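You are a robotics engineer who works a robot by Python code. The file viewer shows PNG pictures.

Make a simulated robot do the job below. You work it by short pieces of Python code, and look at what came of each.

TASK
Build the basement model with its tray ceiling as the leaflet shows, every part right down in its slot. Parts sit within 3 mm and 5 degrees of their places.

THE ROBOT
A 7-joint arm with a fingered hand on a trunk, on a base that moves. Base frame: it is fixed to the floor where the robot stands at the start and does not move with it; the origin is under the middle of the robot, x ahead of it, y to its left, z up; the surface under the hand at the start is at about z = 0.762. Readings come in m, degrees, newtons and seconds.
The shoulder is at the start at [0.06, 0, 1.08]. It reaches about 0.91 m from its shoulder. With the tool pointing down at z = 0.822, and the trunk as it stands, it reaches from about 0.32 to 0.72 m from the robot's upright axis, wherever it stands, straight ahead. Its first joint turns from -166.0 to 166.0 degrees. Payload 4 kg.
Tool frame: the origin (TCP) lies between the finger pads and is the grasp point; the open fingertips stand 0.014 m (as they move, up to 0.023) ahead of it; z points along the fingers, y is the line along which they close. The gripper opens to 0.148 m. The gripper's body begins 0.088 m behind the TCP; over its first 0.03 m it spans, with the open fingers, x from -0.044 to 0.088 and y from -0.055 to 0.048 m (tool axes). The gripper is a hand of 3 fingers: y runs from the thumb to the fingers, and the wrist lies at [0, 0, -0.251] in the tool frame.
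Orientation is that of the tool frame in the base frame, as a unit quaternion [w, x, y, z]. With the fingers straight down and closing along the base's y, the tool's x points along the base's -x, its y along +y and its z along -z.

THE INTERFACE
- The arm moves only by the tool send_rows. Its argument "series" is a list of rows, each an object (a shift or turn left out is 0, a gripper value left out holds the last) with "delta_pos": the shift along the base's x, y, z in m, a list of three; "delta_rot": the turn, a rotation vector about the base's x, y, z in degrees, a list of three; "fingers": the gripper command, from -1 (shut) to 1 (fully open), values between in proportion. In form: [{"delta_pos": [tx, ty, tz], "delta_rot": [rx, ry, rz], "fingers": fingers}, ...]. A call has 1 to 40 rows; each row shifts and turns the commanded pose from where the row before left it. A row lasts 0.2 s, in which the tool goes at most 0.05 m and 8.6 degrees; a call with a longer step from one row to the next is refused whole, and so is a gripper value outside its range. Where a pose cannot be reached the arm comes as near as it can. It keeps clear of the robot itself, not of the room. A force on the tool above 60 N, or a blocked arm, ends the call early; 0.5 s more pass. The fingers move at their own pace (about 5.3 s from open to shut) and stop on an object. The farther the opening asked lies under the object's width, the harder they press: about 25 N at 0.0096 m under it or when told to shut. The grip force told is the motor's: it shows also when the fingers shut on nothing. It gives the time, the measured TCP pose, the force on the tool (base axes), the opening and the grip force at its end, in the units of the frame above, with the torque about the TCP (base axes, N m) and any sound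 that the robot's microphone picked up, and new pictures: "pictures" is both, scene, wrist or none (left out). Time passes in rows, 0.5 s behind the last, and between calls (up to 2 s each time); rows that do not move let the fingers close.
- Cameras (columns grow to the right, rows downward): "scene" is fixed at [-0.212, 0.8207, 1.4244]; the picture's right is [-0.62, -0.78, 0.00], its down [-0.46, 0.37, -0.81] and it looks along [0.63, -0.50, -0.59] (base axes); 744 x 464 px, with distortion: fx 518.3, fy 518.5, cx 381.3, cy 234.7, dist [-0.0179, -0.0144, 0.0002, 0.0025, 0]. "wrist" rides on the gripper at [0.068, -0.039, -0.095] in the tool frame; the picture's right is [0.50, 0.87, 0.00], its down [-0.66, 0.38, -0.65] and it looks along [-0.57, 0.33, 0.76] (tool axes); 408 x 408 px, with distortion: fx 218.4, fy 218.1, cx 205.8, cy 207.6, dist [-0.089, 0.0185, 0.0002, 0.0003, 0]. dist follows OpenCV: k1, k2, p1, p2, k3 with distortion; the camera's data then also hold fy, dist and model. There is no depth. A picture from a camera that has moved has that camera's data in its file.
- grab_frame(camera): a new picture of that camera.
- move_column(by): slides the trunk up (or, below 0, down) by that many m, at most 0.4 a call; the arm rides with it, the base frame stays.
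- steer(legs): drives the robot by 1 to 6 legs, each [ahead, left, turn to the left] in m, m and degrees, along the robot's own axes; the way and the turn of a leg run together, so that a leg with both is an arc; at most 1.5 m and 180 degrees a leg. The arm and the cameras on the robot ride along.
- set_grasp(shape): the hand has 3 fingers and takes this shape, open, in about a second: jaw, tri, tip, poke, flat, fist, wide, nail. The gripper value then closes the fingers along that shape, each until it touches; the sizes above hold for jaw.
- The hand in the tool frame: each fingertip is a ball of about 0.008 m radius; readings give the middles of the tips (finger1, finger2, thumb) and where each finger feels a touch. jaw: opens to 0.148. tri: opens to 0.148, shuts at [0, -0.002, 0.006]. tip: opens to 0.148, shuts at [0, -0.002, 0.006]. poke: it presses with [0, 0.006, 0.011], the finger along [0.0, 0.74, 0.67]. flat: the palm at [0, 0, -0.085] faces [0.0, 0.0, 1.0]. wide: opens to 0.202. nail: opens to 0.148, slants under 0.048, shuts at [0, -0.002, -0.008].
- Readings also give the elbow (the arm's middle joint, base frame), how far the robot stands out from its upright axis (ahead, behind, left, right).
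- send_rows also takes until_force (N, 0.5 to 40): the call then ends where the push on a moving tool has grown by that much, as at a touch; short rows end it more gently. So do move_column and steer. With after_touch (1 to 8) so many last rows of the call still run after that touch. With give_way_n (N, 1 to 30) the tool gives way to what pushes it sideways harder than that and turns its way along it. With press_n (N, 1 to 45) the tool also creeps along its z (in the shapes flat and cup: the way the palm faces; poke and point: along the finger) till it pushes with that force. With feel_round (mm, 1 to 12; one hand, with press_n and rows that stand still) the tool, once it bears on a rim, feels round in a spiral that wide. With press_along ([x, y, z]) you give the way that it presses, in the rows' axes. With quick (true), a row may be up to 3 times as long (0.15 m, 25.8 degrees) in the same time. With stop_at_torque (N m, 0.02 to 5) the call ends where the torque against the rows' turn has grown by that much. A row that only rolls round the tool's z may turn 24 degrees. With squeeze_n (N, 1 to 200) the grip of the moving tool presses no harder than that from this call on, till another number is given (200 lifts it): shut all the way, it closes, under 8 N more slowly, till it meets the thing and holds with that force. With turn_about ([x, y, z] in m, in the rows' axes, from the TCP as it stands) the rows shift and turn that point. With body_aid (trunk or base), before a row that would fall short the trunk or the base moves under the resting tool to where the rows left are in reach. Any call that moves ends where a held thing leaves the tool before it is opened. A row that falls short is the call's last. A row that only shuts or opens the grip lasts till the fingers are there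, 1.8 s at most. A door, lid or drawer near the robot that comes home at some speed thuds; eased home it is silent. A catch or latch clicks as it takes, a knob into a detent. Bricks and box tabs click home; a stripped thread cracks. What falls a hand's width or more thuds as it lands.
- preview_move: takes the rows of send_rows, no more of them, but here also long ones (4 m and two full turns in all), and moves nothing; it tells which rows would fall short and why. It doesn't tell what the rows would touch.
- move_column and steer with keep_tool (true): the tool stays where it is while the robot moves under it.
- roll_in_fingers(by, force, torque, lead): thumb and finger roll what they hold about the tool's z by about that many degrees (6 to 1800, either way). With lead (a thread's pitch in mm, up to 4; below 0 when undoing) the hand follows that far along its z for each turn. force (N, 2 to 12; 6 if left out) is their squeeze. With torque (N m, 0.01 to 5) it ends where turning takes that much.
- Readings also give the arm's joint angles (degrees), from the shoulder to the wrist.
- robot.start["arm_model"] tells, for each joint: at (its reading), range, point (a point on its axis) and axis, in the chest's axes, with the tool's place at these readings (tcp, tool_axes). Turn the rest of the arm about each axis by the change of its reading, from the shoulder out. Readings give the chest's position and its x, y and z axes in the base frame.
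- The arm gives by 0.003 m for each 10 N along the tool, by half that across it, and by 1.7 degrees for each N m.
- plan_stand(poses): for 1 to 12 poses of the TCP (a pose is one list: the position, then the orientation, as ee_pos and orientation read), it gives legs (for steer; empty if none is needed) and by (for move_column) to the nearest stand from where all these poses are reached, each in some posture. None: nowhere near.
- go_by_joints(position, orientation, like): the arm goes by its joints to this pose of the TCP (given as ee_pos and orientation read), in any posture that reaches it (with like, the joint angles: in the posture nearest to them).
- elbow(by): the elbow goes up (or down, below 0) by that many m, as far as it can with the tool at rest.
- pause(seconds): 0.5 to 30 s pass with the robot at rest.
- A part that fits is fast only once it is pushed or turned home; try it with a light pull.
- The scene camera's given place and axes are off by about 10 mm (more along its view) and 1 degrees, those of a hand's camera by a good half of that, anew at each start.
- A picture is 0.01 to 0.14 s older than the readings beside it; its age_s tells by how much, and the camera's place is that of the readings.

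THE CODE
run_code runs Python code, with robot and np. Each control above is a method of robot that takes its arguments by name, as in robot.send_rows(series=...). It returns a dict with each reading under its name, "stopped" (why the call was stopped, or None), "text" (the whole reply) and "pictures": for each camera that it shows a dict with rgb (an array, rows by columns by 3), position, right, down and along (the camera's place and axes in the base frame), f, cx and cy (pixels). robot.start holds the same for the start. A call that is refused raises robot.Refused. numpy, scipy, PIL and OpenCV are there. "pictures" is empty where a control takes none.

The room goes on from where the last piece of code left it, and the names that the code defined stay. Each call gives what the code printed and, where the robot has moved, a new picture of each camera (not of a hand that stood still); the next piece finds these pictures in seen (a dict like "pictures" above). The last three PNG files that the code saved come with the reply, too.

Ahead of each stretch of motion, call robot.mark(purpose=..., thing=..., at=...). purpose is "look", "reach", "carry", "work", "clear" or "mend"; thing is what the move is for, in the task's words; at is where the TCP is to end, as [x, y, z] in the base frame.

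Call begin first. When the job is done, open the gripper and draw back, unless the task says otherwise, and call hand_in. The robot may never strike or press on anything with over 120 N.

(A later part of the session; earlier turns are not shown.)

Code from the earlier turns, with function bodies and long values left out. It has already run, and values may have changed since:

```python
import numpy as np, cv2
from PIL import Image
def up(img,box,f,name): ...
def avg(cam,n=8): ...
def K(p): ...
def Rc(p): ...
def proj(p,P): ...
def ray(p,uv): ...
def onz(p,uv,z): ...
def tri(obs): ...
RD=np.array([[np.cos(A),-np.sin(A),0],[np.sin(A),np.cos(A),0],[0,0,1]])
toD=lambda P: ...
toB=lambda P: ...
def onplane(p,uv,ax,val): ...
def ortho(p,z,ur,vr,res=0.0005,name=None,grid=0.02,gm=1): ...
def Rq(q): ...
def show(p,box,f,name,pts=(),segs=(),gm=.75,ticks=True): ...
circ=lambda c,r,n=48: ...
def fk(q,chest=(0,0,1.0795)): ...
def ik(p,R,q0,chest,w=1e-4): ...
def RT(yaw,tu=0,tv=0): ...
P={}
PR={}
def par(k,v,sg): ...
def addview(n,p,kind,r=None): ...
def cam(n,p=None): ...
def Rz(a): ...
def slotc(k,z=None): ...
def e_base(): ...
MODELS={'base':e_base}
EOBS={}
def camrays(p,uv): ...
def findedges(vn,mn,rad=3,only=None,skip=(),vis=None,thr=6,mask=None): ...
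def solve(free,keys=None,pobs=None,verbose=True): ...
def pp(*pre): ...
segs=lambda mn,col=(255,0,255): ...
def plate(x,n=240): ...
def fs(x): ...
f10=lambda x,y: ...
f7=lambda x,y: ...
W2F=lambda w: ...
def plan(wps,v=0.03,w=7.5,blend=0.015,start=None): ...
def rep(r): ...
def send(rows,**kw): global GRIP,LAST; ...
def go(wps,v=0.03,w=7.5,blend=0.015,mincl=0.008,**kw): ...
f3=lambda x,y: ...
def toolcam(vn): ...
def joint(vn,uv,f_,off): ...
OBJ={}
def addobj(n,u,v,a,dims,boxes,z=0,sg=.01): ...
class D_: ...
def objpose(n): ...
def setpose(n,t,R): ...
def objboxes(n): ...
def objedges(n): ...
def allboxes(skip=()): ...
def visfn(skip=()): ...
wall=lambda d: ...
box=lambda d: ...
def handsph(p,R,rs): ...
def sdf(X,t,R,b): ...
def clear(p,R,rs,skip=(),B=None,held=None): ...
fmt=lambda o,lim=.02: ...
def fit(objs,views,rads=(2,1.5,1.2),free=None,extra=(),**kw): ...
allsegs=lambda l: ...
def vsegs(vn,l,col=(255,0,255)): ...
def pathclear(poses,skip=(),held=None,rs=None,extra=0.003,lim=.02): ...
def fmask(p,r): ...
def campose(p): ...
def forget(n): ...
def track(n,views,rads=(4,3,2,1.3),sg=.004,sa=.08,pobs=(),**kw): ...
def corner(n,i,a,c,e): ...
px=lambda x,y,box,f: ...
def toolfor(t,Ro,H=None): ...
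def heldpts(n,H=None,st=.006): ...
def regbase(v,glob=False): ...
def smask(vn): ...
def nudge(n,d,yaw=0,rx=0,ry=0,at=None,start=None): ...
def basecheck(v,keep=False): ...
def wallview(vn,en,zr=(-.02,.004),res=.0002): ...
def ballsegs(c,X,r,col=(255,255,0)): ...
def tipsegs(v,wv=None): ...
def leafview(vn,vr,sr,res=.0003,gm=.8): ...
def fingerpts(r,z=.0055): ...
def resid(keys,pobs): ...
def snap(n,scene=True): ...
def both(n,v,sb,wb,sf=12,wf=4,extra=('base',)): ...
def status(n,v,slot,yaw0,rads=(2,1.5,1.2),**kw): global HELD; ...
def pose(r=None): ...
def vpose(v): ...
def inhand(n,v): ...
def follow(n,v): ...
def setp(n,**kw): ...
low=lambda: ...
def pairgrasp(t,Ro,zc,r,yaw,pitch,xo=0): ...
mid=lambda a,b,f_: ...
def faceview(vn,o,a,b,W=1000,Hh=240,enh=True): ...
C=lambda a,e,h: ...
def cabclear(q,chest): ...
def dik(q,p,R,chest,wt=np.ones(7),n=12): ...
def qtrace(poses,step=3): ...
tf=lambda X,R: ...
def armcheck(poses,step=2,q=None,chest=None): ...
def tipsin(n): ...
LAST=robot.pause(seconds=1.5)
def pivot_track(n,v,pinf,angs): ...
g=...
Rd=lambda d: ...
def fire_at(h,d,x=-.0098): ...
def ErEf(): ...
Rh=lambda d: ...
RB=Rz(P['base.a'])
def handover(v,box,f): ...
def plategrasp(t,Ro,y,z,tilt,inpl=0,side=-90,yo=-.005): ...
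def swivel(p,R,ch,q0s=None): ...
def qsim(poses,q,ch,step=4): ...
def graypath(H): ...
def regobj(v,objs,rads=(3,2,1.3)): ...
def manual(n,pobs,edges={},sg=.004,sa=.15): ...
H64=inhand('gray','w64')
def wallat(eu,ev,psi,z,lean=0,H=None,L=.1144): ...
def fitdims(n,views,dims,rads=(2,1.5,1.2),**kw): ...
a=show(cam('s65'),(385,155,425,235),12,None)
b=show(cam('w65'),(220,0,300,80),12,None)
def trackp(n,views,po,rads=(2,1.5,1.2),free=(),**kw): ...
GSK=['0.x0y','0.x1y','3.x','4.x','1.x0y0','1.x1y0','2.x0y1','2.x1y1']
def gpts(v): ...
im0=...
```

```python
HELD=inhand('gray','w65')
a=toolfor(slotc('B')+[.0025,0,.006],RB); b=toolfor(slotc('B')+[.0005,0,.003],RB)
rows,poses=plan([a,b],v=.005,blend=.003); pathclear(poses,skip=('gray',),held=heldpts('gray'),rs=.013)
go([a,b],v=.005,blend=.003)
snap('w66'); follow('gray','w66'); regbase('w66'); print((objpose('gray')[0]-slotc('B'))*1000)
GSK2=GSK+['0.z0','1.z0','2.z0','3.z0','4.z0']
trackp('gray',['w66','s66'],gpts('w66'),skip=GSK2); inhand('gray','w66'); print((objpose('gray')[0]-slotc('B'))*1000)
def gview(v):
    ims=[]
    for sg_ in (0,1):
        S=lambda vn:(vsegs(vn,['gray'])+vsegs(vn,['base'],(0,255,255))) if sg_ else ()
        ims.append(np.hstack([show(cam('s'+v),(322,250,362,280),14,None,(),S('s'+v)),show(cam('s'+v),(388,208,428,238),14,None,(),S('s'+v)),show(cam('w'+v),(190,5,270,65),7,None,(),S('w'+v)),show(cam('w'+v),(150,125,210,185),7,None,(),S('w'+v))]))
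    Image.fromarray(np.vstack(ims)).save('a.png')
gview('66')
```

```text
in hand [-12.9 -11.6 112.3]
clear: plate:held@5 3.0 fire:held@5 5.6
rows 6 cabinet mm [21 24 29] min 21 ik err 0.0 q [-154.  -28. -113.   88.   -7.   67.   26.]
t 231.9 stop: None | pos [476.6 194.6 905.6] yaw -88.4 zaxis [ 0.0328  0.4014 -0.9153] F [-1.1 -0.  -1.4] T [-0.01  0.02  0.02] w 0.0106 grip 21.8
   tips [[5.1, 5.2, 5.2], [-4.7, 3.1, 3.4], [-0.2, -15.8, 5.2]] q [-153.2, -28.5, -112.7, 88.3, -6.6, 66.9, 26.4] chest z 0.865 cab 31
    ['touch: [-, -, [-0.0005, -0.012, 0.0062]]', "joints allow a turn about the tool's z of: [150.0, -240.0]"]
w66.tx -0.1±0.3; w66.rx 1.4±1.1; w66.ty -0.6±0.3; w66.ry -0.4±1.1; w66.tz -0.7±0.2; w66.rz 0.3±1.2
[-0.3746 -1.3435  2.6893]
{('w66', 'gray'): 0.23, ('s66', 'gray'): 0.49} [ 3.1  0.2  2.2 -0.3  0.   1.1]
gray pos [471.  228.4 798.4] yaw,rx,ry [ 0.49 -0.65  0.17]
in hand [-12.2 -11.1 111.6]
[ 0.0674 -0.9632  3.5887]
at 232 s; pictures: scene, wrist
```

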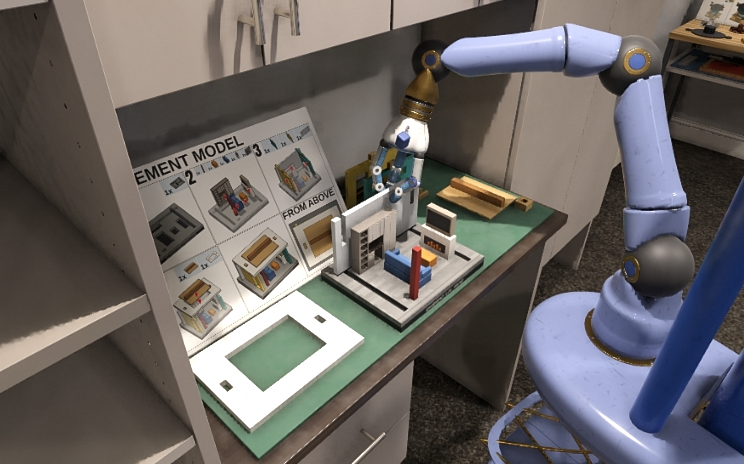

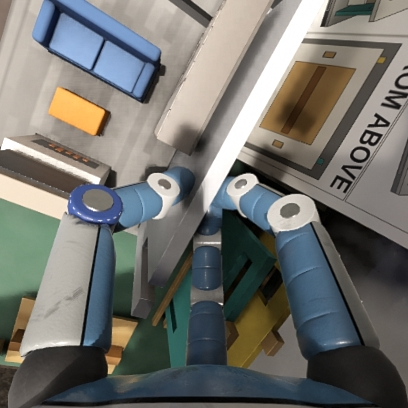

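```python
def gview(v):
    ims=[]
    for sg_ in (0,1):
        S=lambda vn:(vsegs(vn,['gray'])+vsegs(vn,['base'],(0,255,255))) if sg_ else ()
        ims.append(np.hstack([show(cam('s'+v),(322,250,362,280),14,None,(),S('s'+v)),show(cam('s'+v),(388,208,428,238),14,None,(),S('s'+v)),show(cam('w'+v),(150,135,192,177),10,None,(),S('w'+v))]))
    Image.fromarray(np.vstack(ims)).save('g.png')
gview('66'); both(['gray'],'66',(320,165,430,285),(110,0,340,330),8,3)
```

```text
at 232 s; pictures: g.png, a.png
```

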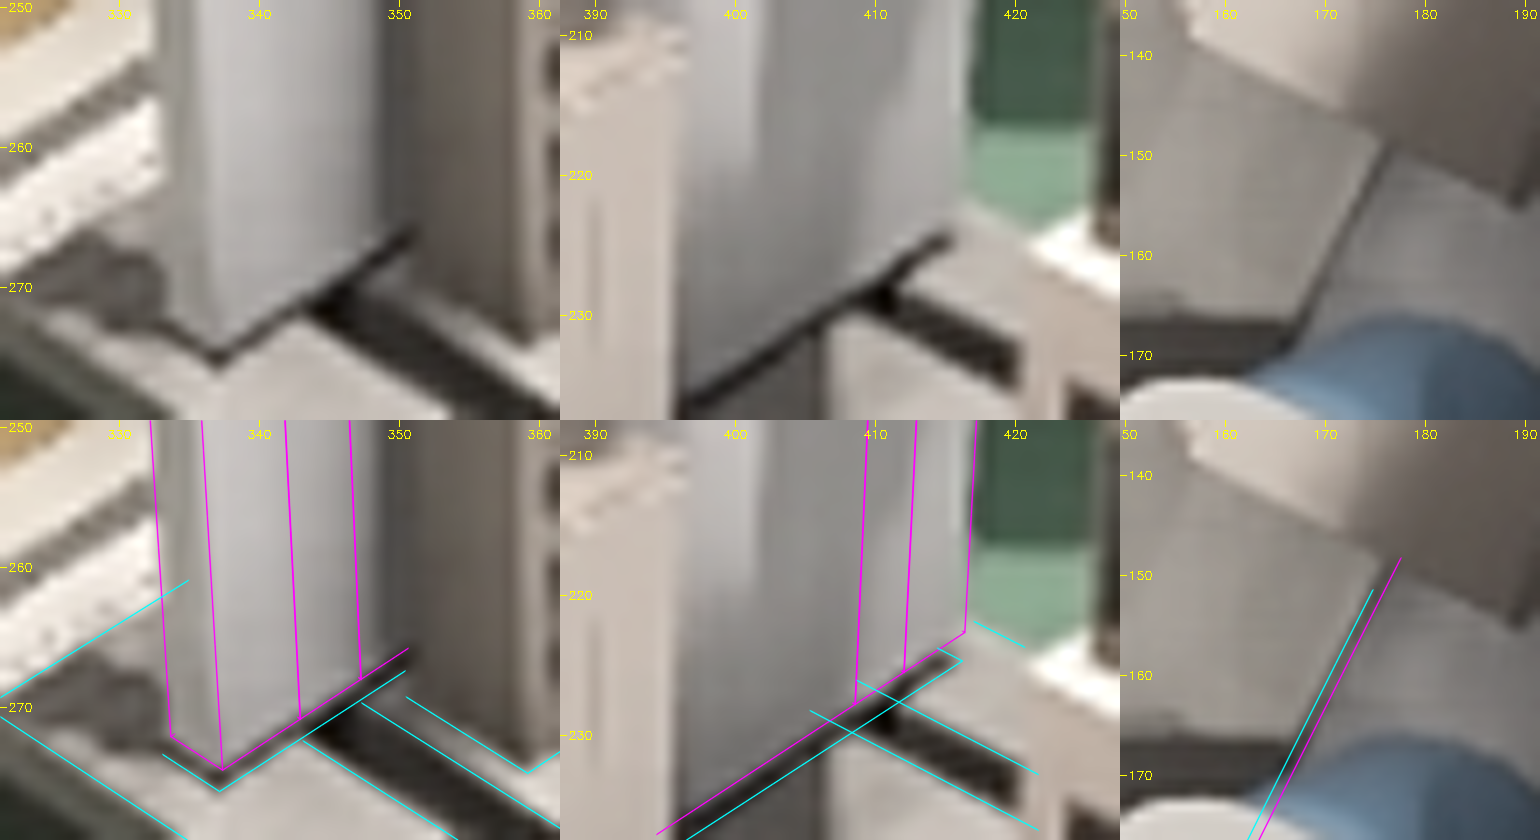

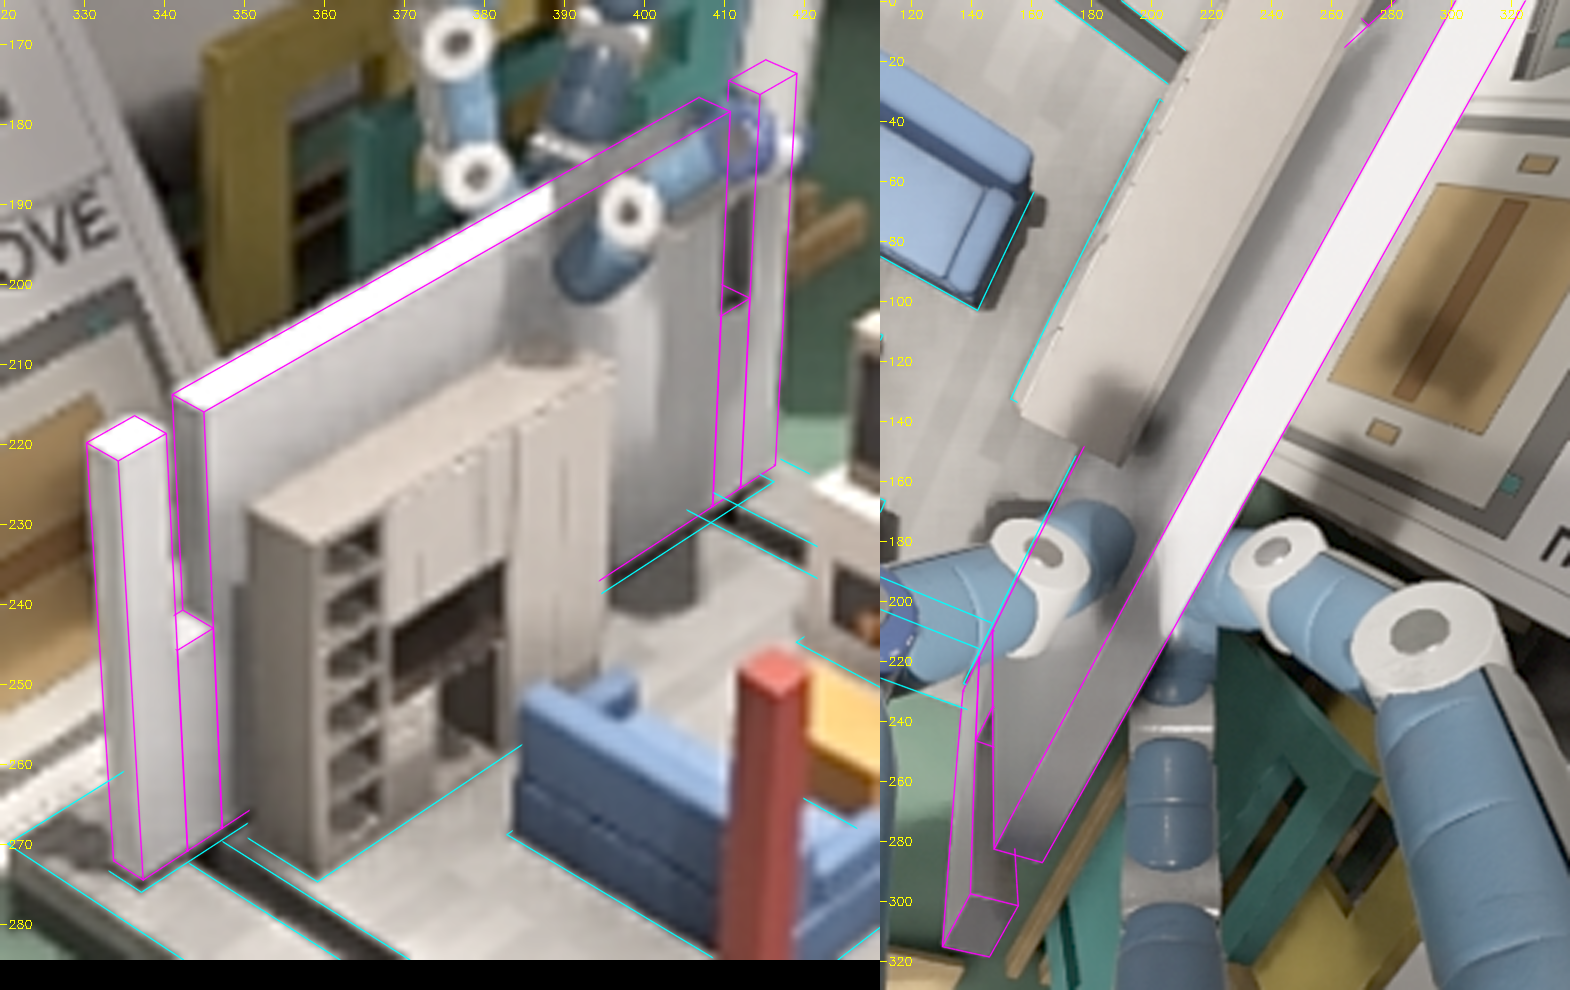

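```python
HELD=inhand('gray','w66')
go([nudge('gray',[0,.6,-3.5],.12),nudge('gray',[0,1.2,-6],.12),nudge('gray',[0,1.0,-15],.12,.5)],v=.002,blend=0,until_force=4)
def gstat(v):
    global HELD
    snap('w'+v); follow('gray','w'+v); regbase('w'+v); print((objpose('gray')[0]-slotc('B'))*1000)
    trackp('gray',['w'+v,'s'+v],[],(3,2,1.2),skip=GSK2); HELD=inhand('gray','w'+v); print((objpose('gray')[0]-slotc('B'))*1000); gview(v); both(['gray'],v,(320,165,430,285),(110,0,340,330),8,3)
gstat('67')
```

```text
in hand [-12.2 -11.1 111.6]
rows 10 cabinet mm [30 33 36 39 41] min 31 ik err 0.0 q [-153.  -30. -113.   90.   -7.   64.   26.]
t 234.4 stop: stopped in row 10: the force on the tool changed by as much as was asked; the commanded pose now lies on the row's line, as far along as the tool got | pos [477.  195.2 894.2] yaw -88.4 zaxis [ 0.0368  0.4053 -0.9135] F [ 0.4 -1.5 -0.5] T [-0.06  0.02  0.02] w 0.0107 grip 22.2
   tips [[5.1, 5.2, 5.2], [-4.7, 3.1, 3.4], [-0.2, -15.8, 5.2]] q [-152.9, -29.0, -112.6, 90.2, -7.0, 64.6, 26.2] chest z 0.8649 cab 40
    ['touch: [-, -, [0.0002, -0.0121, 0.0057]]', "joints allow a turn about the tool's z of: [150.0, -240.0]", "stopped in row 10: the force on the tool changed by as much as was asked; the commanded pose now lies on the row's line, as far along as the tool got"]
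w67.tx -0.3±0.3; w67.rx -0.3±1.2; w67.ty 0.5±0.3; w67.ry -1.0±1.2; w67.tz -0.6±0.2; w67.rz -1.0±1.1
[ 0.9201  0.6058 -8.2986]
{('w67', 'gray'): 0.29, ('s67', 'gray'): 0.53} []
gray pos [471.3 230.  786.5] yaw,rx,ry [0.73 0.07 0.17]
in hand [-12.2 -11.7 111.7]
[ 0.3781  0.6488 -8.3793]
at 234 s; pictures: scene, wrist, g.png, a.png
```

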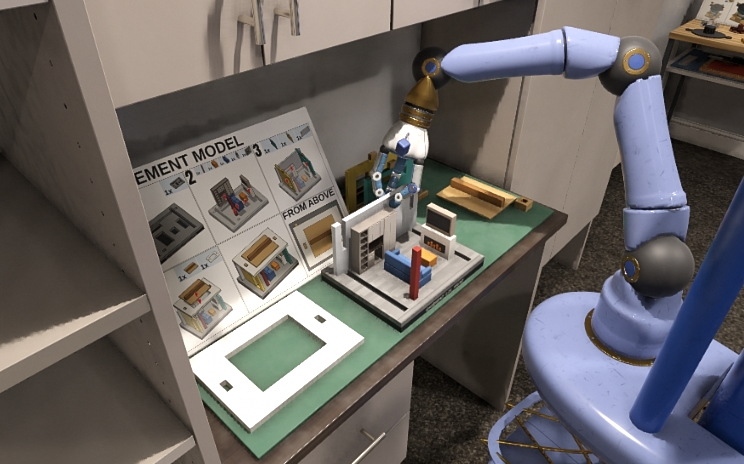

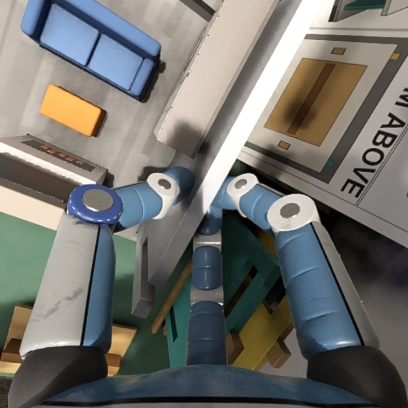

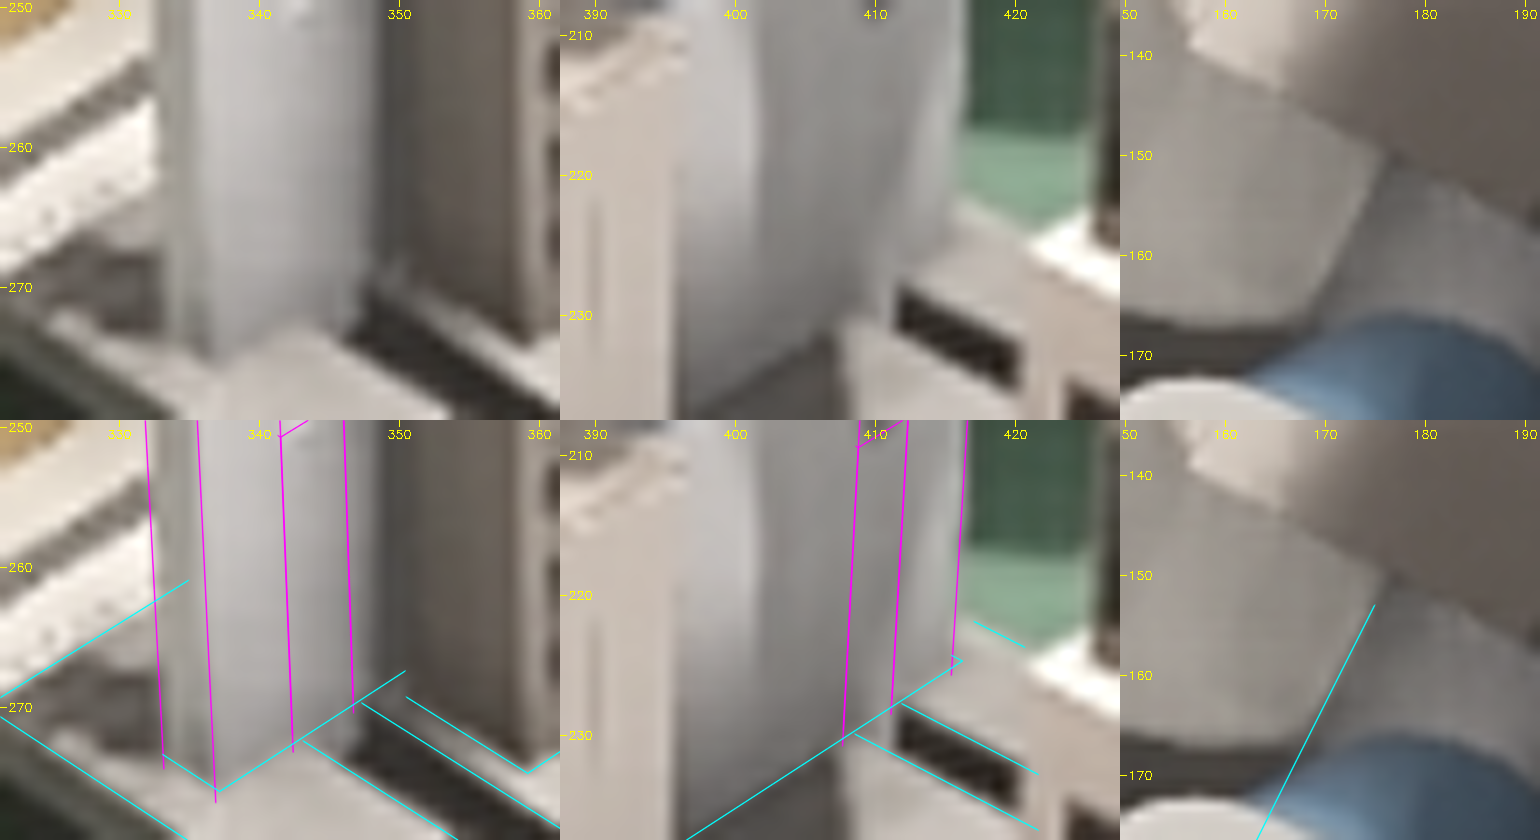

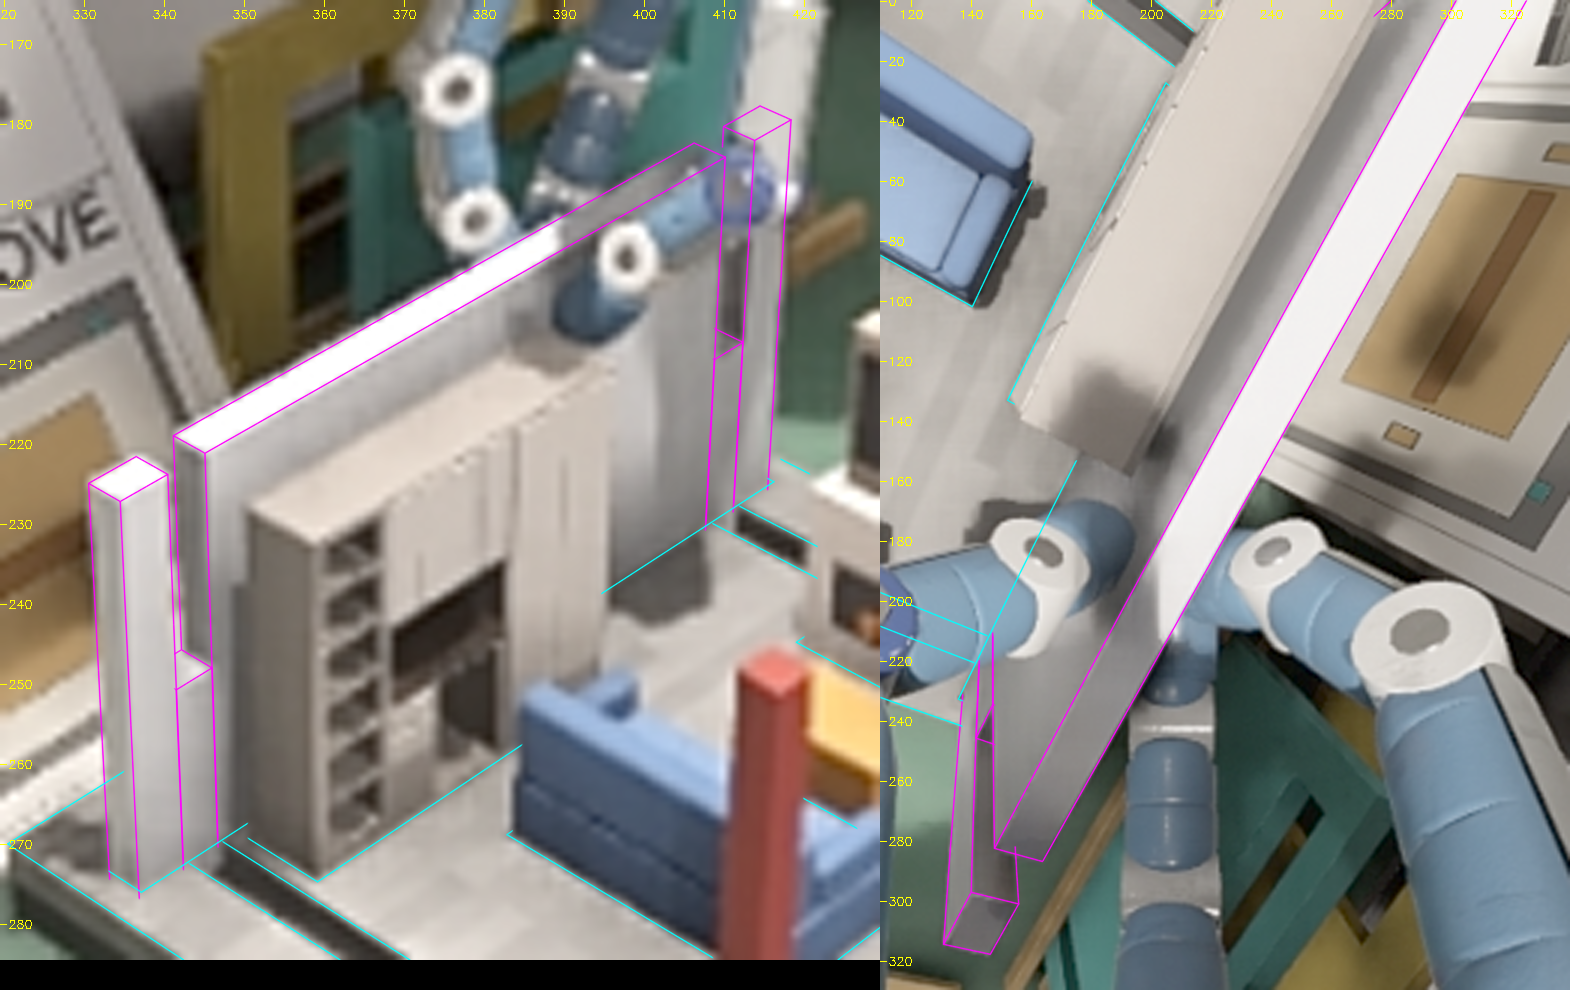

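```python
robot.mark(purpose='work',thing='grey back wall',at=toB(pose()[0]-[0,0,.002]).tolist())
go([nudge('gray',[-.2,-.5,-3.2])],v=.002,until_force=6)
print(fmt(clear(*pose(),.026,skip=('gray',)),.02))
robot.mark(purpose='clear',thing='grey back wall',at=toB(pose()[0]).tolist())
send([{'fingers':W2F(.036)}])
gstat('68'); tipsin('gray'); basecheck('s68')
```

```text
rows 4 cabinet mm [40 42] min 40 ik err 0.0 q [-153.  -29. -113.   90.   -7.   64.   26.]
t 235.8 stop: stopped in row 4: the force on the tool changed by as much as was asked; the commanded pose now lies on the row's line, as far along as the tool got | pos [477.3 194.9 893.8] yaw -88.4 zaxis [ 0.0368  0.4053 -0.9135] F [-0.4  0.7  1.6] T [-0.04  0.04  0.01] w 0.0107 grip 21.9
   tips [[5.1, 5.2, 5.2], [-4.7, 3.1, 3.4], [-0.2, -15.8, 5.2]] q [-152.7, -29.0, -112.4, 90.3, -7.0, 64.5, 26.3] chest z 0.8649 cab 40
    ['touch: [-, -, [-0.0002, -0.0121, 0.0063]]', "joints allow a turn about the tool's z of: [150.0, -240.0]", "stopped in row 4: the force on the tool changed by as much as was asked; the commanded pose now lies on the row's line, as far along as the tool got"]
fire:th 6.9
t 237.2 stop: None | pos [477.4 194.9 893.6] yaw -88.3 zaxis [ 0.0352  0.4069 -0.9128] F [-0.1  0.9 -0.8] T [ 0.01 -0.   -0.02] w 0.0359 grip 0.0
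   tips [[21.3, 12.2, 6.5], [-22.3, 13.0, 6.8], [0.4, -26.1, 6.7]] q [-152.7, -29.0, -112.4, 90.4, -7.0, 64.4, 26.2] chest z 0.865 cab 40
    ['mean force: [0.07, 0.06, 0.46]', "joints allow a turn about the tool's z of: [150.0, -240.0]"]
w68.tx 0.2±0.3; w68.rx 1.5±1.1; w68.ty -0.3±0.3; w68.ry 0.7±1.2; w68.tz -0.3±0.2; w68.rz -0.9±1.1
[ 0.1465 -0.2632 -8.6028]
{('w68', 'gray'): 0.27, ('s68', 'gray'): 0.5} []
gray pos [471.5 229.7 787.3] yaw,rx,ry [ 0.57 -0.18 -0.51]
in hand [-11.2 -11.2 111.1]
[ 0.5625  0.3783 -7.5869]
tips in part [[18.7, -12.2, 109.7], [21.1, -51.9, 91.9], [-18.8, -31.9, 99.4]]
base shift mm,mm,mrad [ 0.07 -0.12 -0.33]
at 237 s; pictures: scene, wrist, g.png, a.png
```

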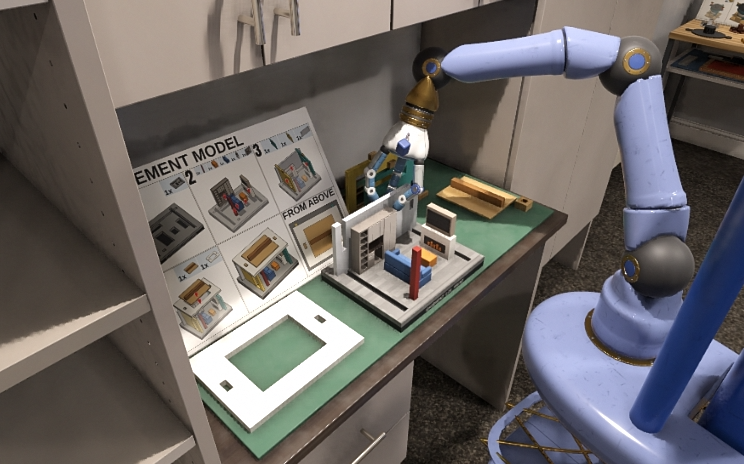

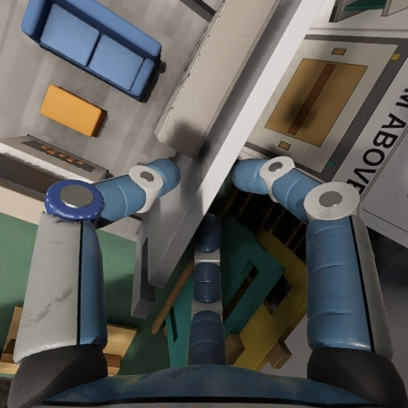

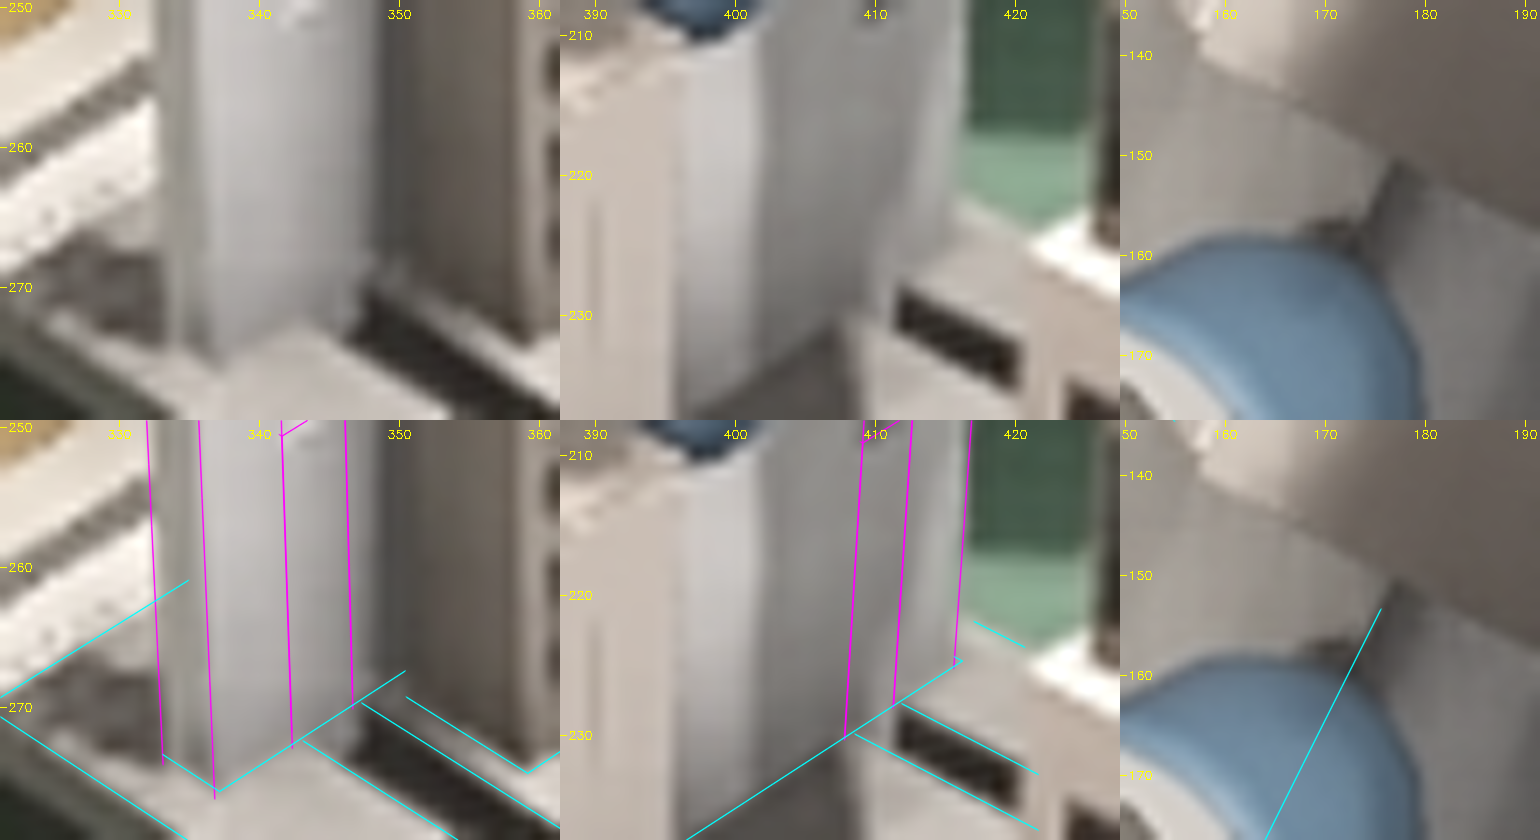

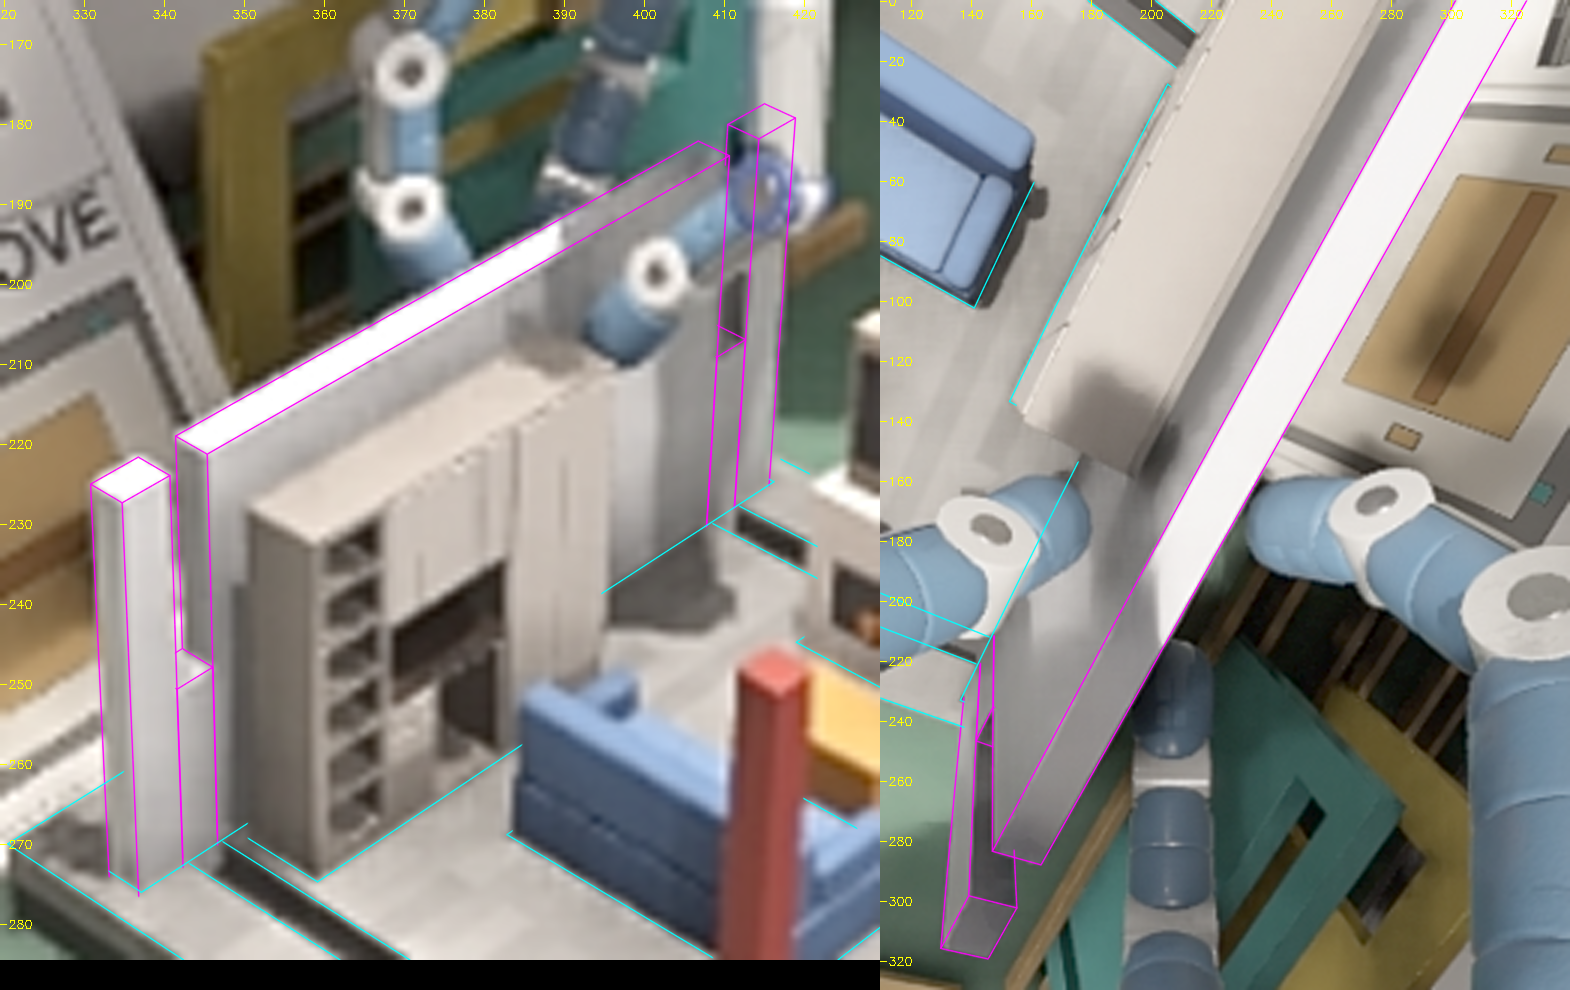

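```python
P['gray.h']=.1195; P['gray.nh']=.060; setpose('gray',slotc('B')+[0,.0002,-.01],RB)
print(np.round(onplane(cam('s68'),[(260,44),(296,34),(482,1)],0,.39),3))
pp('teal')
def faceview(v,n,x,yr=(-.095,.095),zr=(-.005,.14),res=.0002):
    t,R=objpose(n); c=cam(v); ys=np.arange(yr[1],yr[0],-res); zs=np.arange(zr[1],zr[0],-res)
    X=t+R[:,0]*x+ys[None,:,None]*R[:,1]+zs[:,None,None]*R[:,2]; uv=proj(c,toB(X.reshape(-1,3))).reshape(X.shape[:2]+(2,)).astype(np.float32)
    im=np.ascontiguousarray(g(cv2.remap(c['rgb'],uv[...,0],uv[...,1],cv2.INTER_CUBIC),.7))
    for y in np.arange(-.09,.091,.01): X_=int((yr[1]-y)/res); cv2.line(im,(X_,0),(X_,12),(255,255,0)); cv2.line(im,(X_,len(im)-200),(X_,len(im)-192),(255,255,0)); cv2.putText(im,'%d'%round(y*1000),(X_-12,26),0,.4,(255,255,0))
    for z in np.arange(0,.131,.01): Y_=int((zr[1]-z)/res); cv2.line(im,(im.shape[1]-12,Y_),(im.shape[1],Y_),(255,255,0)); cv2.putText(im,'%d'%round(z*1000),(im.shape[1]-40,Y_+4),0,.4,(255,255,0))
    return im
Image.fromarray(np.hstack([faceview('s64','teal',-.005),faceview('s39','yel',-.005)])).save('a.png')
```

```text
[[0.39  0.504 1.261]
 [0.39  0.454 1.262]
 [0.39  0.083 1.245]]
teal.u 559.4±2.5; teal.v 87.7±2.7; teal.a 13.1±7.8; teal.z 0.0±1.7; teal.rx 0.0±5.8; teal.ry 0.0±8.8; teal.t 9.4±0.1; teal.l 174.9±0.2; teal.h 119.4±0.6; teal.ty 7.2±0.2; teal.tl 19.3±0.3; teal.th 13.5±0.2
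at 237 s; pictures: a.png
```

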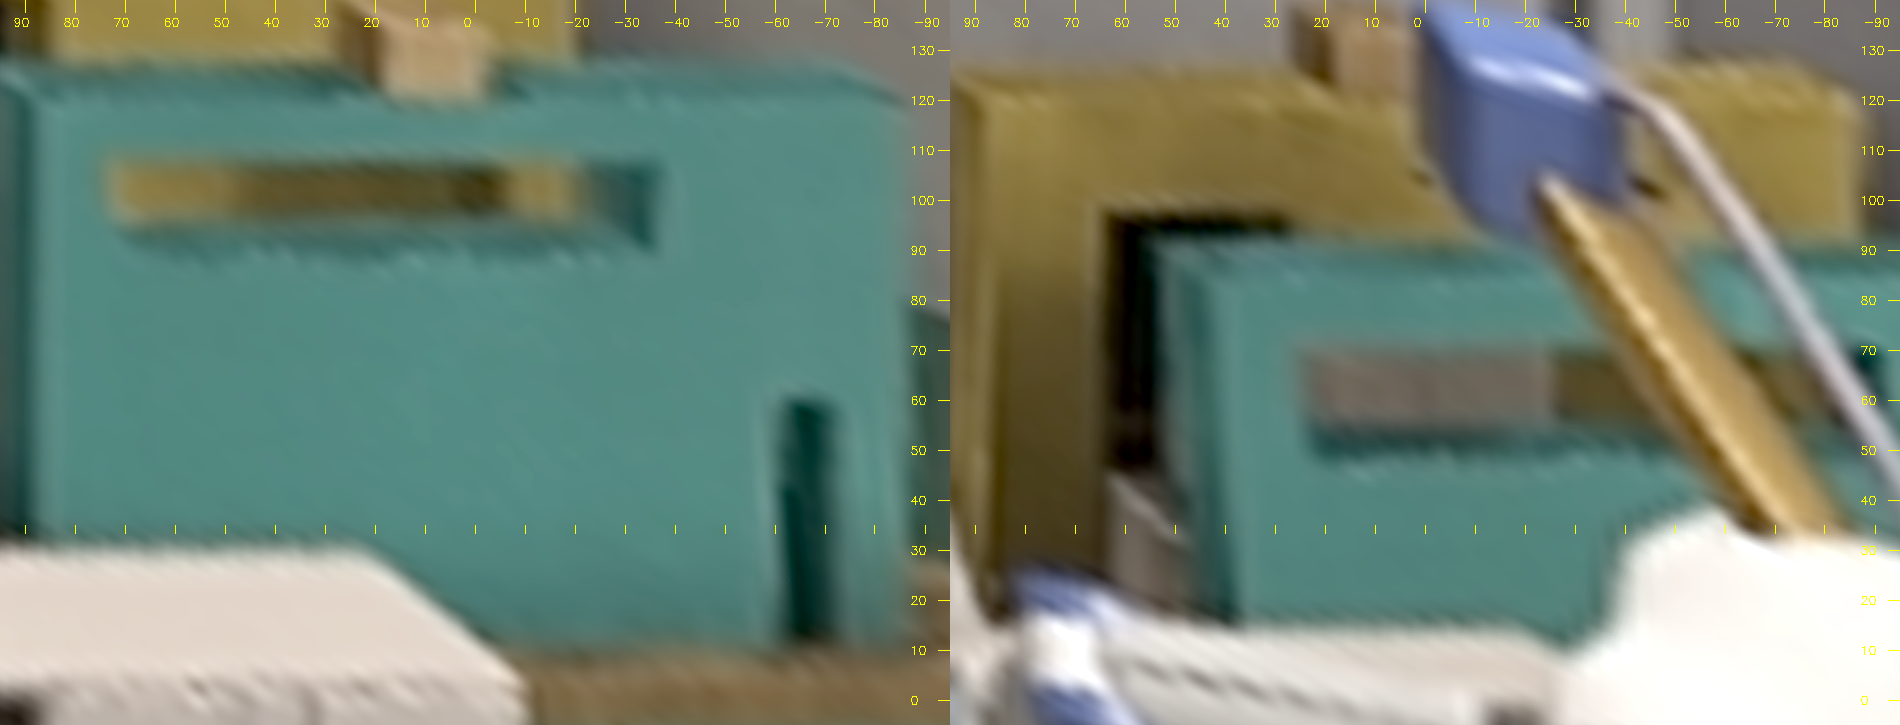

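```python
def polymodel(n,polys):
    def f():
        d=D_(); d.__dict__.update({k:P[n+'.'+k] for k in OBJ[n]['dims']}); t,R=objpose(n); E={}
        for j,po in enumerate(polys(d)):
            for i,(y,z) in enumerate(po):
                y2,z2=po[(i+1)%len(po)]; nm='bot' if z==0 and z2==0 else 'p%d.%d'%(j,i)
                for s_,l in ((-1,'f'),(1,'b')): E['%s.%d%s'%(nm,i,l)]=(t+R@[s_*d.t/2,y,z],t+R@[s_*d.t/2,y2,z2])
                E['%s.%dx'%('bot' if z==0 else 'p%d'%j,i)]=(t+R@[-d.t/2,y,z],t+R@[d.t/2,y,z])
        return E
    MODELS[n]=f; forget(n)
NY,NW,NH=-.0675,.0055,.060
def sideout(d): return [(d.l/2,0),(d.l/2,d.h),(d.ty+d.tl/2,d.h),(d.ty+d.tl/2,d.h+d.th),(d.ty-d.tl/2,d.h+d.th),(d.ty-d.tl/2,d.h),(-d.l/2,d.h),(-d.l/2,0),(NY-NW,0),(NY-NW,NH),(NY+NW,NH),(NY+NW,0)]
def sideboxes(d):
    a,b=-d.t/2,d.t/2
    return [(a,b,NY+NW,d.w0,0,d.h),(a,b,d.ty-d.tl/2,d.ty+d.tl/2,d.h,d.h+d.th),(a,b,-d.l/2,NY-NW,0,d.h),(a,b,NY-NW,NY+NW,NH,d.h),(a,b,d.w1,d.l/2,0,d.h),(a,b,d.w0,d.w1,0,d.z0),(a,b,d.w0,d.w1,d.z1,d.h)]
for n,w_ in (('teal',(-.037,.073,.088,.108)),('yel',(.030,.063,.015,.098))):
    for k,x in zip(('w0','w1','z0','z1'),w_): par(n+'.'+k,x,.002); OBJ[n]['dims'].append(k)
    OBJ[n]['boxes']=sideboxes; polymodel(n,lambda d:[sideout(d),[(d.w0,d.z0),(d.w0,d.z1),(d.w1,d.z1),(d.w1,d.z0)]])
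def grayout(d):
    a,b=d.n-d.nw/2,d.n+d.nw/2; h=[(d.l/2,0),(d.l/2,d.h),(b,d.h),(b,d.nh),(a,d.nh),(a,d.h)]
    return [h+[(-y,z) for y,z in h[::-1]]]
polymodel('gray',grayout)
RS=Rz(P['base.a']+np.pi/2)
t,Ro=objpose('teal'); pg,Rg=plategrasp(t,Ro,.0072,.1194+.005,0,-16); print(pg,Rg[:,2],fmt(clear(pg,Rg,.024),.02))
Hs=(Rg.T@(t+[0,0,.002]-pg),Rg.T@Ro); pe,Re=toolfor(slotc('R')-[0,0,.01],RS,Hs); print(pe,Re[:,2],fmt(clear(pe,Re,.012,skip=('teal',)),.02),'|',fmt(clear(pe,Re,.022,skip=('teal',)),.02))
p0,R0=pose(); ch=np.array(LAST['chest position']); res=[]
for ta in (20,28,35):
  for va in (15,25):
    for tb in (25,32,38):
      for vb in (-5,-16,-25):
        wps=[(p0+[0,0,.034],RT(-90,8,24),.036),([.478,.16,.936],RT(-90,ta,va),.034),([.50,.115,.94],RT(-90,tb,vb),.032),(pg+[-.005,0,.032],RT(-90,12,-18),.032)]
        rows,poses=plan(wps,v=.02,w=7,blend=.008,start=(p0,R0)); q=np.array(LAST['joint angles']); m=9; dq=0
        for p,R,_ in poses:
            q2,e=dik(q,toB(p),RD@R,ch,n=3); dq=max(dq,abs(q2-q).max()); q=q2; m=min(m,cabclear(q,ch))
        res.append((ta,va,tb,vb,len(rows),np.round(q).tolist(),round(dq),round(m*1e3)))
for r in res: print(r)
```

```text
[0.5643 0.0965 0.9012] [ 0.0036 -0.2756 -0.9613] teal:f1 3.3 yel:f1 18.7
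[0.3958 0.1388 0.9125] [ 0.2756  0.0031 -0.9613] tv:f1 6.1 | tv:f1 3.7
(20, 15, 25, -5, 12, [-164.0, -42.0, -108.0, 68.0, -61.0, 99.0, 43.0], 11, 4)
(20, 15, 25, -16, 14, [-164.0, -43.0, -105.0, 68.0, -63.0, 101.0, 43.0], 9, 10)
(20, 15, 25, -25, 15, [-164.0, -46.0, -102.0, 67.0, -66.0, 103.0, 44.0], 10, 12)
(20, 15, 32, -5, 13, [-164.0, -42.0, -108.0, 68.0, -61.0, 99.0, 43.0], 12, 7)
(20, 15, 32, -16, 14, [-164.0, -43.0, -107.0, 68.0, -62.0, 100.0, 43.0], 11, 12)
(20, 15, 32, -25, 15, [-164.0, -44.0, -103.0, 67.0, -65.0, 102.0, 44.0], 9, 12)
(20, 15, 38, -5, 14, [-164.0, -43.0, -107.0, 68.0, -62.0, 100.0, 43.0], 21, 10)
(20, 15, 38, -16, 15, [-164.0, -43.0, -106.0, 68.0, -62.0, 100.0, 43.0], 11, 12)
(20, 15, 38, -25, 16, [-164.0, -44.0, -104.0, 67.0, -64.0, 101.0, 44.0], 10, 12)
(20, 25, 25, -5, 13, [-164.0, -42.0, -108.0, 68.0, -61.0, 99.0, 43.0], 13, 4)
(20, 25, 25, -16, 15, [-164.0, -43.0, -105.0, 68.0, -63.0, 101.0, 43.0], 12, 10)
(20, 25, 25, -25, 16, [-164.0, -45.0, -102.0, 67.0, -66.0, 103.0, 44.0], 12, 12)
(20, 25, 32, -5, 14, [-164.0, -42.0, -108.0, 68.0, -61.0, 99.0, 43.0], 13, 7)
(20, 25, 32, -16, 15, [-164.0, -43.0, -106.0, 68.0, -62.0, 100.0, 43.0], 12, 12)
(20, 25, 32, -25, 16, [-164.0, -44.0, -103.0, 67.0, -65.0, 102.0, 44.0], 13, 12)
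(20, 25, 38, -5, 15, [-58.0, 35.0, -53.0, 66.0, 9.0, 80.0, 5.0], 17, 9)
(20, 25, 38, -16, 16, [-164.0, -43.0, -106.0, 68.0, -63.0, 100.0, 43.0], 15, 12)
(20, 25, 38, -25, 17, [-164.0, -44.0, -104.0, 67.0, -64.0, 101.0, 44.0], 13, 12)
(28, 15, 25, -5, 13, [-63.0, 40.0, -66.0, 66.0, 18.0, 81.0, -1.0], 16, 7)
(28, 15, 25, -16, 15, [-63.0, 39.0, -65.0, 66.0, 17.0, 81.0, -0.0], 16, 12)
(28, 15, 25, -25, 16, [-63.0, 40.0, -67.0, 66.0, 19.0, 82.0, -1.0], 18, 12)
(28, 15, 32, -5, 14, [-63.0, 39.0, -65.0, 66.0, 17.0, 81.0, -1.0], 16, 10)
(28, 15, 32, -16, 15, [-63.0, 40.0, -66.0, 66.0, 18.0, 81.0, -1.0], 18, 12)
(28, 15, 32, -25, 16, [-64.0, 41.0, -69.0, 66.0, 21.0, 82.0, -3.0], 21, 12)
(28, 15, 38, -5, 15, [-63.0, 40.0, -66.0, 66.0, 18.0, 81.0, -1.0], 17, 12)
(28, 15, 38, -16, 16, [-63.0, 40.0, -66.0, 66.0, 19.0, 82.0, -1.0], 18, 12)
(28, 15, 38, -25, 17, [-64.0, 42.0, -71.0, 66.0, 22.0, 82.0, -3.0], 23, 12)
(28, 25, 25, -5, 14, [-62.0, 39.0, -63.0, 66.0, 16.0, 81.0, 0.0], 20, 7)
(28, 25, 25, -16, 16, [-61.0, 37.0, -59.0, 66.0, 13.0, 81.0, 2.0], 19, 11)
(28, 25, 25, -25, 17, [-60.0, 36.0, -57.0, 66.0, 11.0, 80.0, 3.0], 20, 12)
(28, 25, 32, -5, 15, [-59.0, 35.0, -55.0, 66.0, 10.0, 80.0, 4.0], 17, 8)
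(28, 25, 32, -16, 16, [-57.0, 34.0, -51.0, 66.0, 7.0, 80.0, 6.0], 19, 10)
(28, 25, 32, -25, 17, [-57.0, 34.0, -49.0, 66.0, 6.0, 80.0, 6.0], 20, 11)
(28, 25, 38, -5, 16, [-56.0, 33.0, -48.0, 66.0, 5.0, 80.0, 7.0], 17, 8)
(28, 25, 38, -16, 17, [-55.0, 33.0, -45.0, 66.0, 3.0, 80.0, 8.0], 18, 9)
(28, 25, 38, -25, 18, [-54.0, 32.0, -43.0, 66.0, 2.0, 80.0, 9.0], 19, 9)
(35, 15, 25, -5, 15, [-164.0, -42.0, -107.0, 68.0, -61.0, 100.0, 43.0], 23, 5)
(35, 15, 25, -16, 16, [-64.0, 42.0, -70.0, 66.0, 22.0, 82.0, -3.0], 29, 12)
(35, 15, 25, -25, 17, [-57.0, 34.0, -49.0, 66.0, 6.0, 80.0, 6.0], 29, 11)
(35, 15, 32, -5, 14, [-164.0, -42.0, -108.0, 68.0, -61.0, 99.0, 43.0], 36, 8)
(35, 15, 32, -16, 16, [-19.0, 28.0, 15.0, 66.0, 152.0, -84.0, -153.0], 191, 5)
(35, 15, 32, -25, 17, [-50.0, 30.0, -36.0, 66.0, -3.0, 80.0, 11.0], 48, 8)
(35, 15, 38, -5, 15, [-164.0, -42.0, -108.0, 68.0, -61.0, 99.0, 43.0], 45, 8)
(35, 15, 38, -16, 16, [-48.0, 30.0, -32.0, 66.0, -5.0, 80.0, 13.0], 53, 7)
(35, 15, 38, -25, 18, [-164.0, -44.0, -104.0, 67.0, 115.0, -102.0, -136.0], 173, 12)
(35, 25, 25, -5, 16, [-59.0, 36.0, -56.0, 66.0, 10.0, 80.0, 4.0], 20, 5)
(35, 25, 25, -16, 17, [-57.0, 34.0, -50.0, 66.0, 6.0, 80.0, 6.0], 19, 9)
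(35, 25, 25, -25, 18, [-55.0, 33.0, -46.0, 66.0, 3.0, 80.0, 8.0], 19, 10)
(35, 25, 32, -5, 16, [-57.0, 34.0, -49.0, 66.0, 6.0, 80.0, 6.0], 20, 7)
(35, 25, 32, -16, 17, [-54.0, 32.0, -44.0, 66.0, 2.0, 80.0, 9.0], 20, 8)
(35, 25, 32, -25, 18, [-52.0, 31.0, -40.0, 66.0, -0.0, 80.0, 10.0], 19, 8)
(35, 25, 38, -5, 16, [-54.0, 32.0, -43.0, 66.0, 2.0, 80.0, 9.0], 19, 7)
(35, 25, 38, -16, 18, [-51.0, 31.0, -38.0, 66.0, -1.0, 80.0, 11.0], 20, 8)
(35, 25, 38, -25, 19, [-50.0, 30.0, -35.0, 66.0, -3.0, 80.0, 12.0], 20, 8)
at 237 s; pictures: none, as the robot has not moved
```

```python
wps=[(p0+[0,0,.036],RT(-90,6,24),.036),([.478,.16,.936],RT(-90,29,20),.034),([.50,.125,.937],RT(-90,32,-14),.032),(pg+[-.004,.036,.020],RT(-90,10,-17),.032),(pg+[0,.034,.010],Rg,.032)]
rows,poses=plan(wps,v=.014,w=6,blend=.006); pathclear(poses,lim=.03); qsim(poses,LAST['joint angles'],ch,2); print(robot.preview_move(series=rows)['text'])
```

```text
clear: gray:th@10 4.4 fire:th@0 6.9 teal:f2@20 7.4 room:body@17 15.9 yel:f1@20 22.4
1 [-152.  -27. -112.   89.   -6.   65.   27.] 0.0 elbow [ 0.18 -0.08  1.16] wrist [0.461 0.094 1.139] cab 29
3 [-148.  -23. -109.   91.   -4.   62.   27.] 0.0 elbow [ 0.16 -0.07  1.17] wrist [0.441 0.091 1.157] cab 16
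5 [-131.  -12. -100.  102.    2.   50.   19.] 0.0 elbow [ 0.1  -0.05  1.19] wrist [0.395 0.083 1.152] cab 31
7 [-98.  -8. -69. 109.  -1.  40.  19.] 0.0 elbow [ 0.06 -0.04  1.2 ] wrist [0.36  0.085 1.144] cab 56
9 [-96.  -2. -65. 106. -10.  44.  27.] 0.0 elbow [ 0.06 -0.    1.2 ] wrist [0.36  0.118 1.151] cab 51
11 [-96.   5. -65. 103. -16.  48.  31.] 0.0 elbow [0.06 0.04 1.2 ] wrist [0.363 0.154 1.15 ] cab 49
13 [-91.  14. -64.  98. -14.  53.  28.] 0.0 elbow [0.07 0.08 1.19] wrist [0.38  0.184 1.146] cab 43
15 [-74.  25. -56.  84.  -0.  65.  15.] 0.0 elbow [0.12 0.13 1.16] wrist [0.44  0.194 1.154] cab 21
17 [-60.  36. -51.  66.   8.  80.   9.] 0.0 elbow [0.18 0.15 1.13] wrist [0.503 0.203 1.158] cab 19
19 [-48.  45. -46.  48.  14.  96.   5.] 0.0 elbow [0.24 0.14 1.09] wrist [0.553 0.201 1.154] cab 24
20 [-46.  47. -45.  44.  15. 100.   5.] 0.0 elbow [0.25 0.14 1.08] wrist [0.563 0.2   1.152] cab 26
min cab 16
every row is in reach
fingertips at the last pose, as now bent (base frame): [[0.55, 0.229, 0.898], [0.556, 0.187, 0.91], [0.514, 0.202, 0.905]]
at 237 s; pictures: scene, wrist
```

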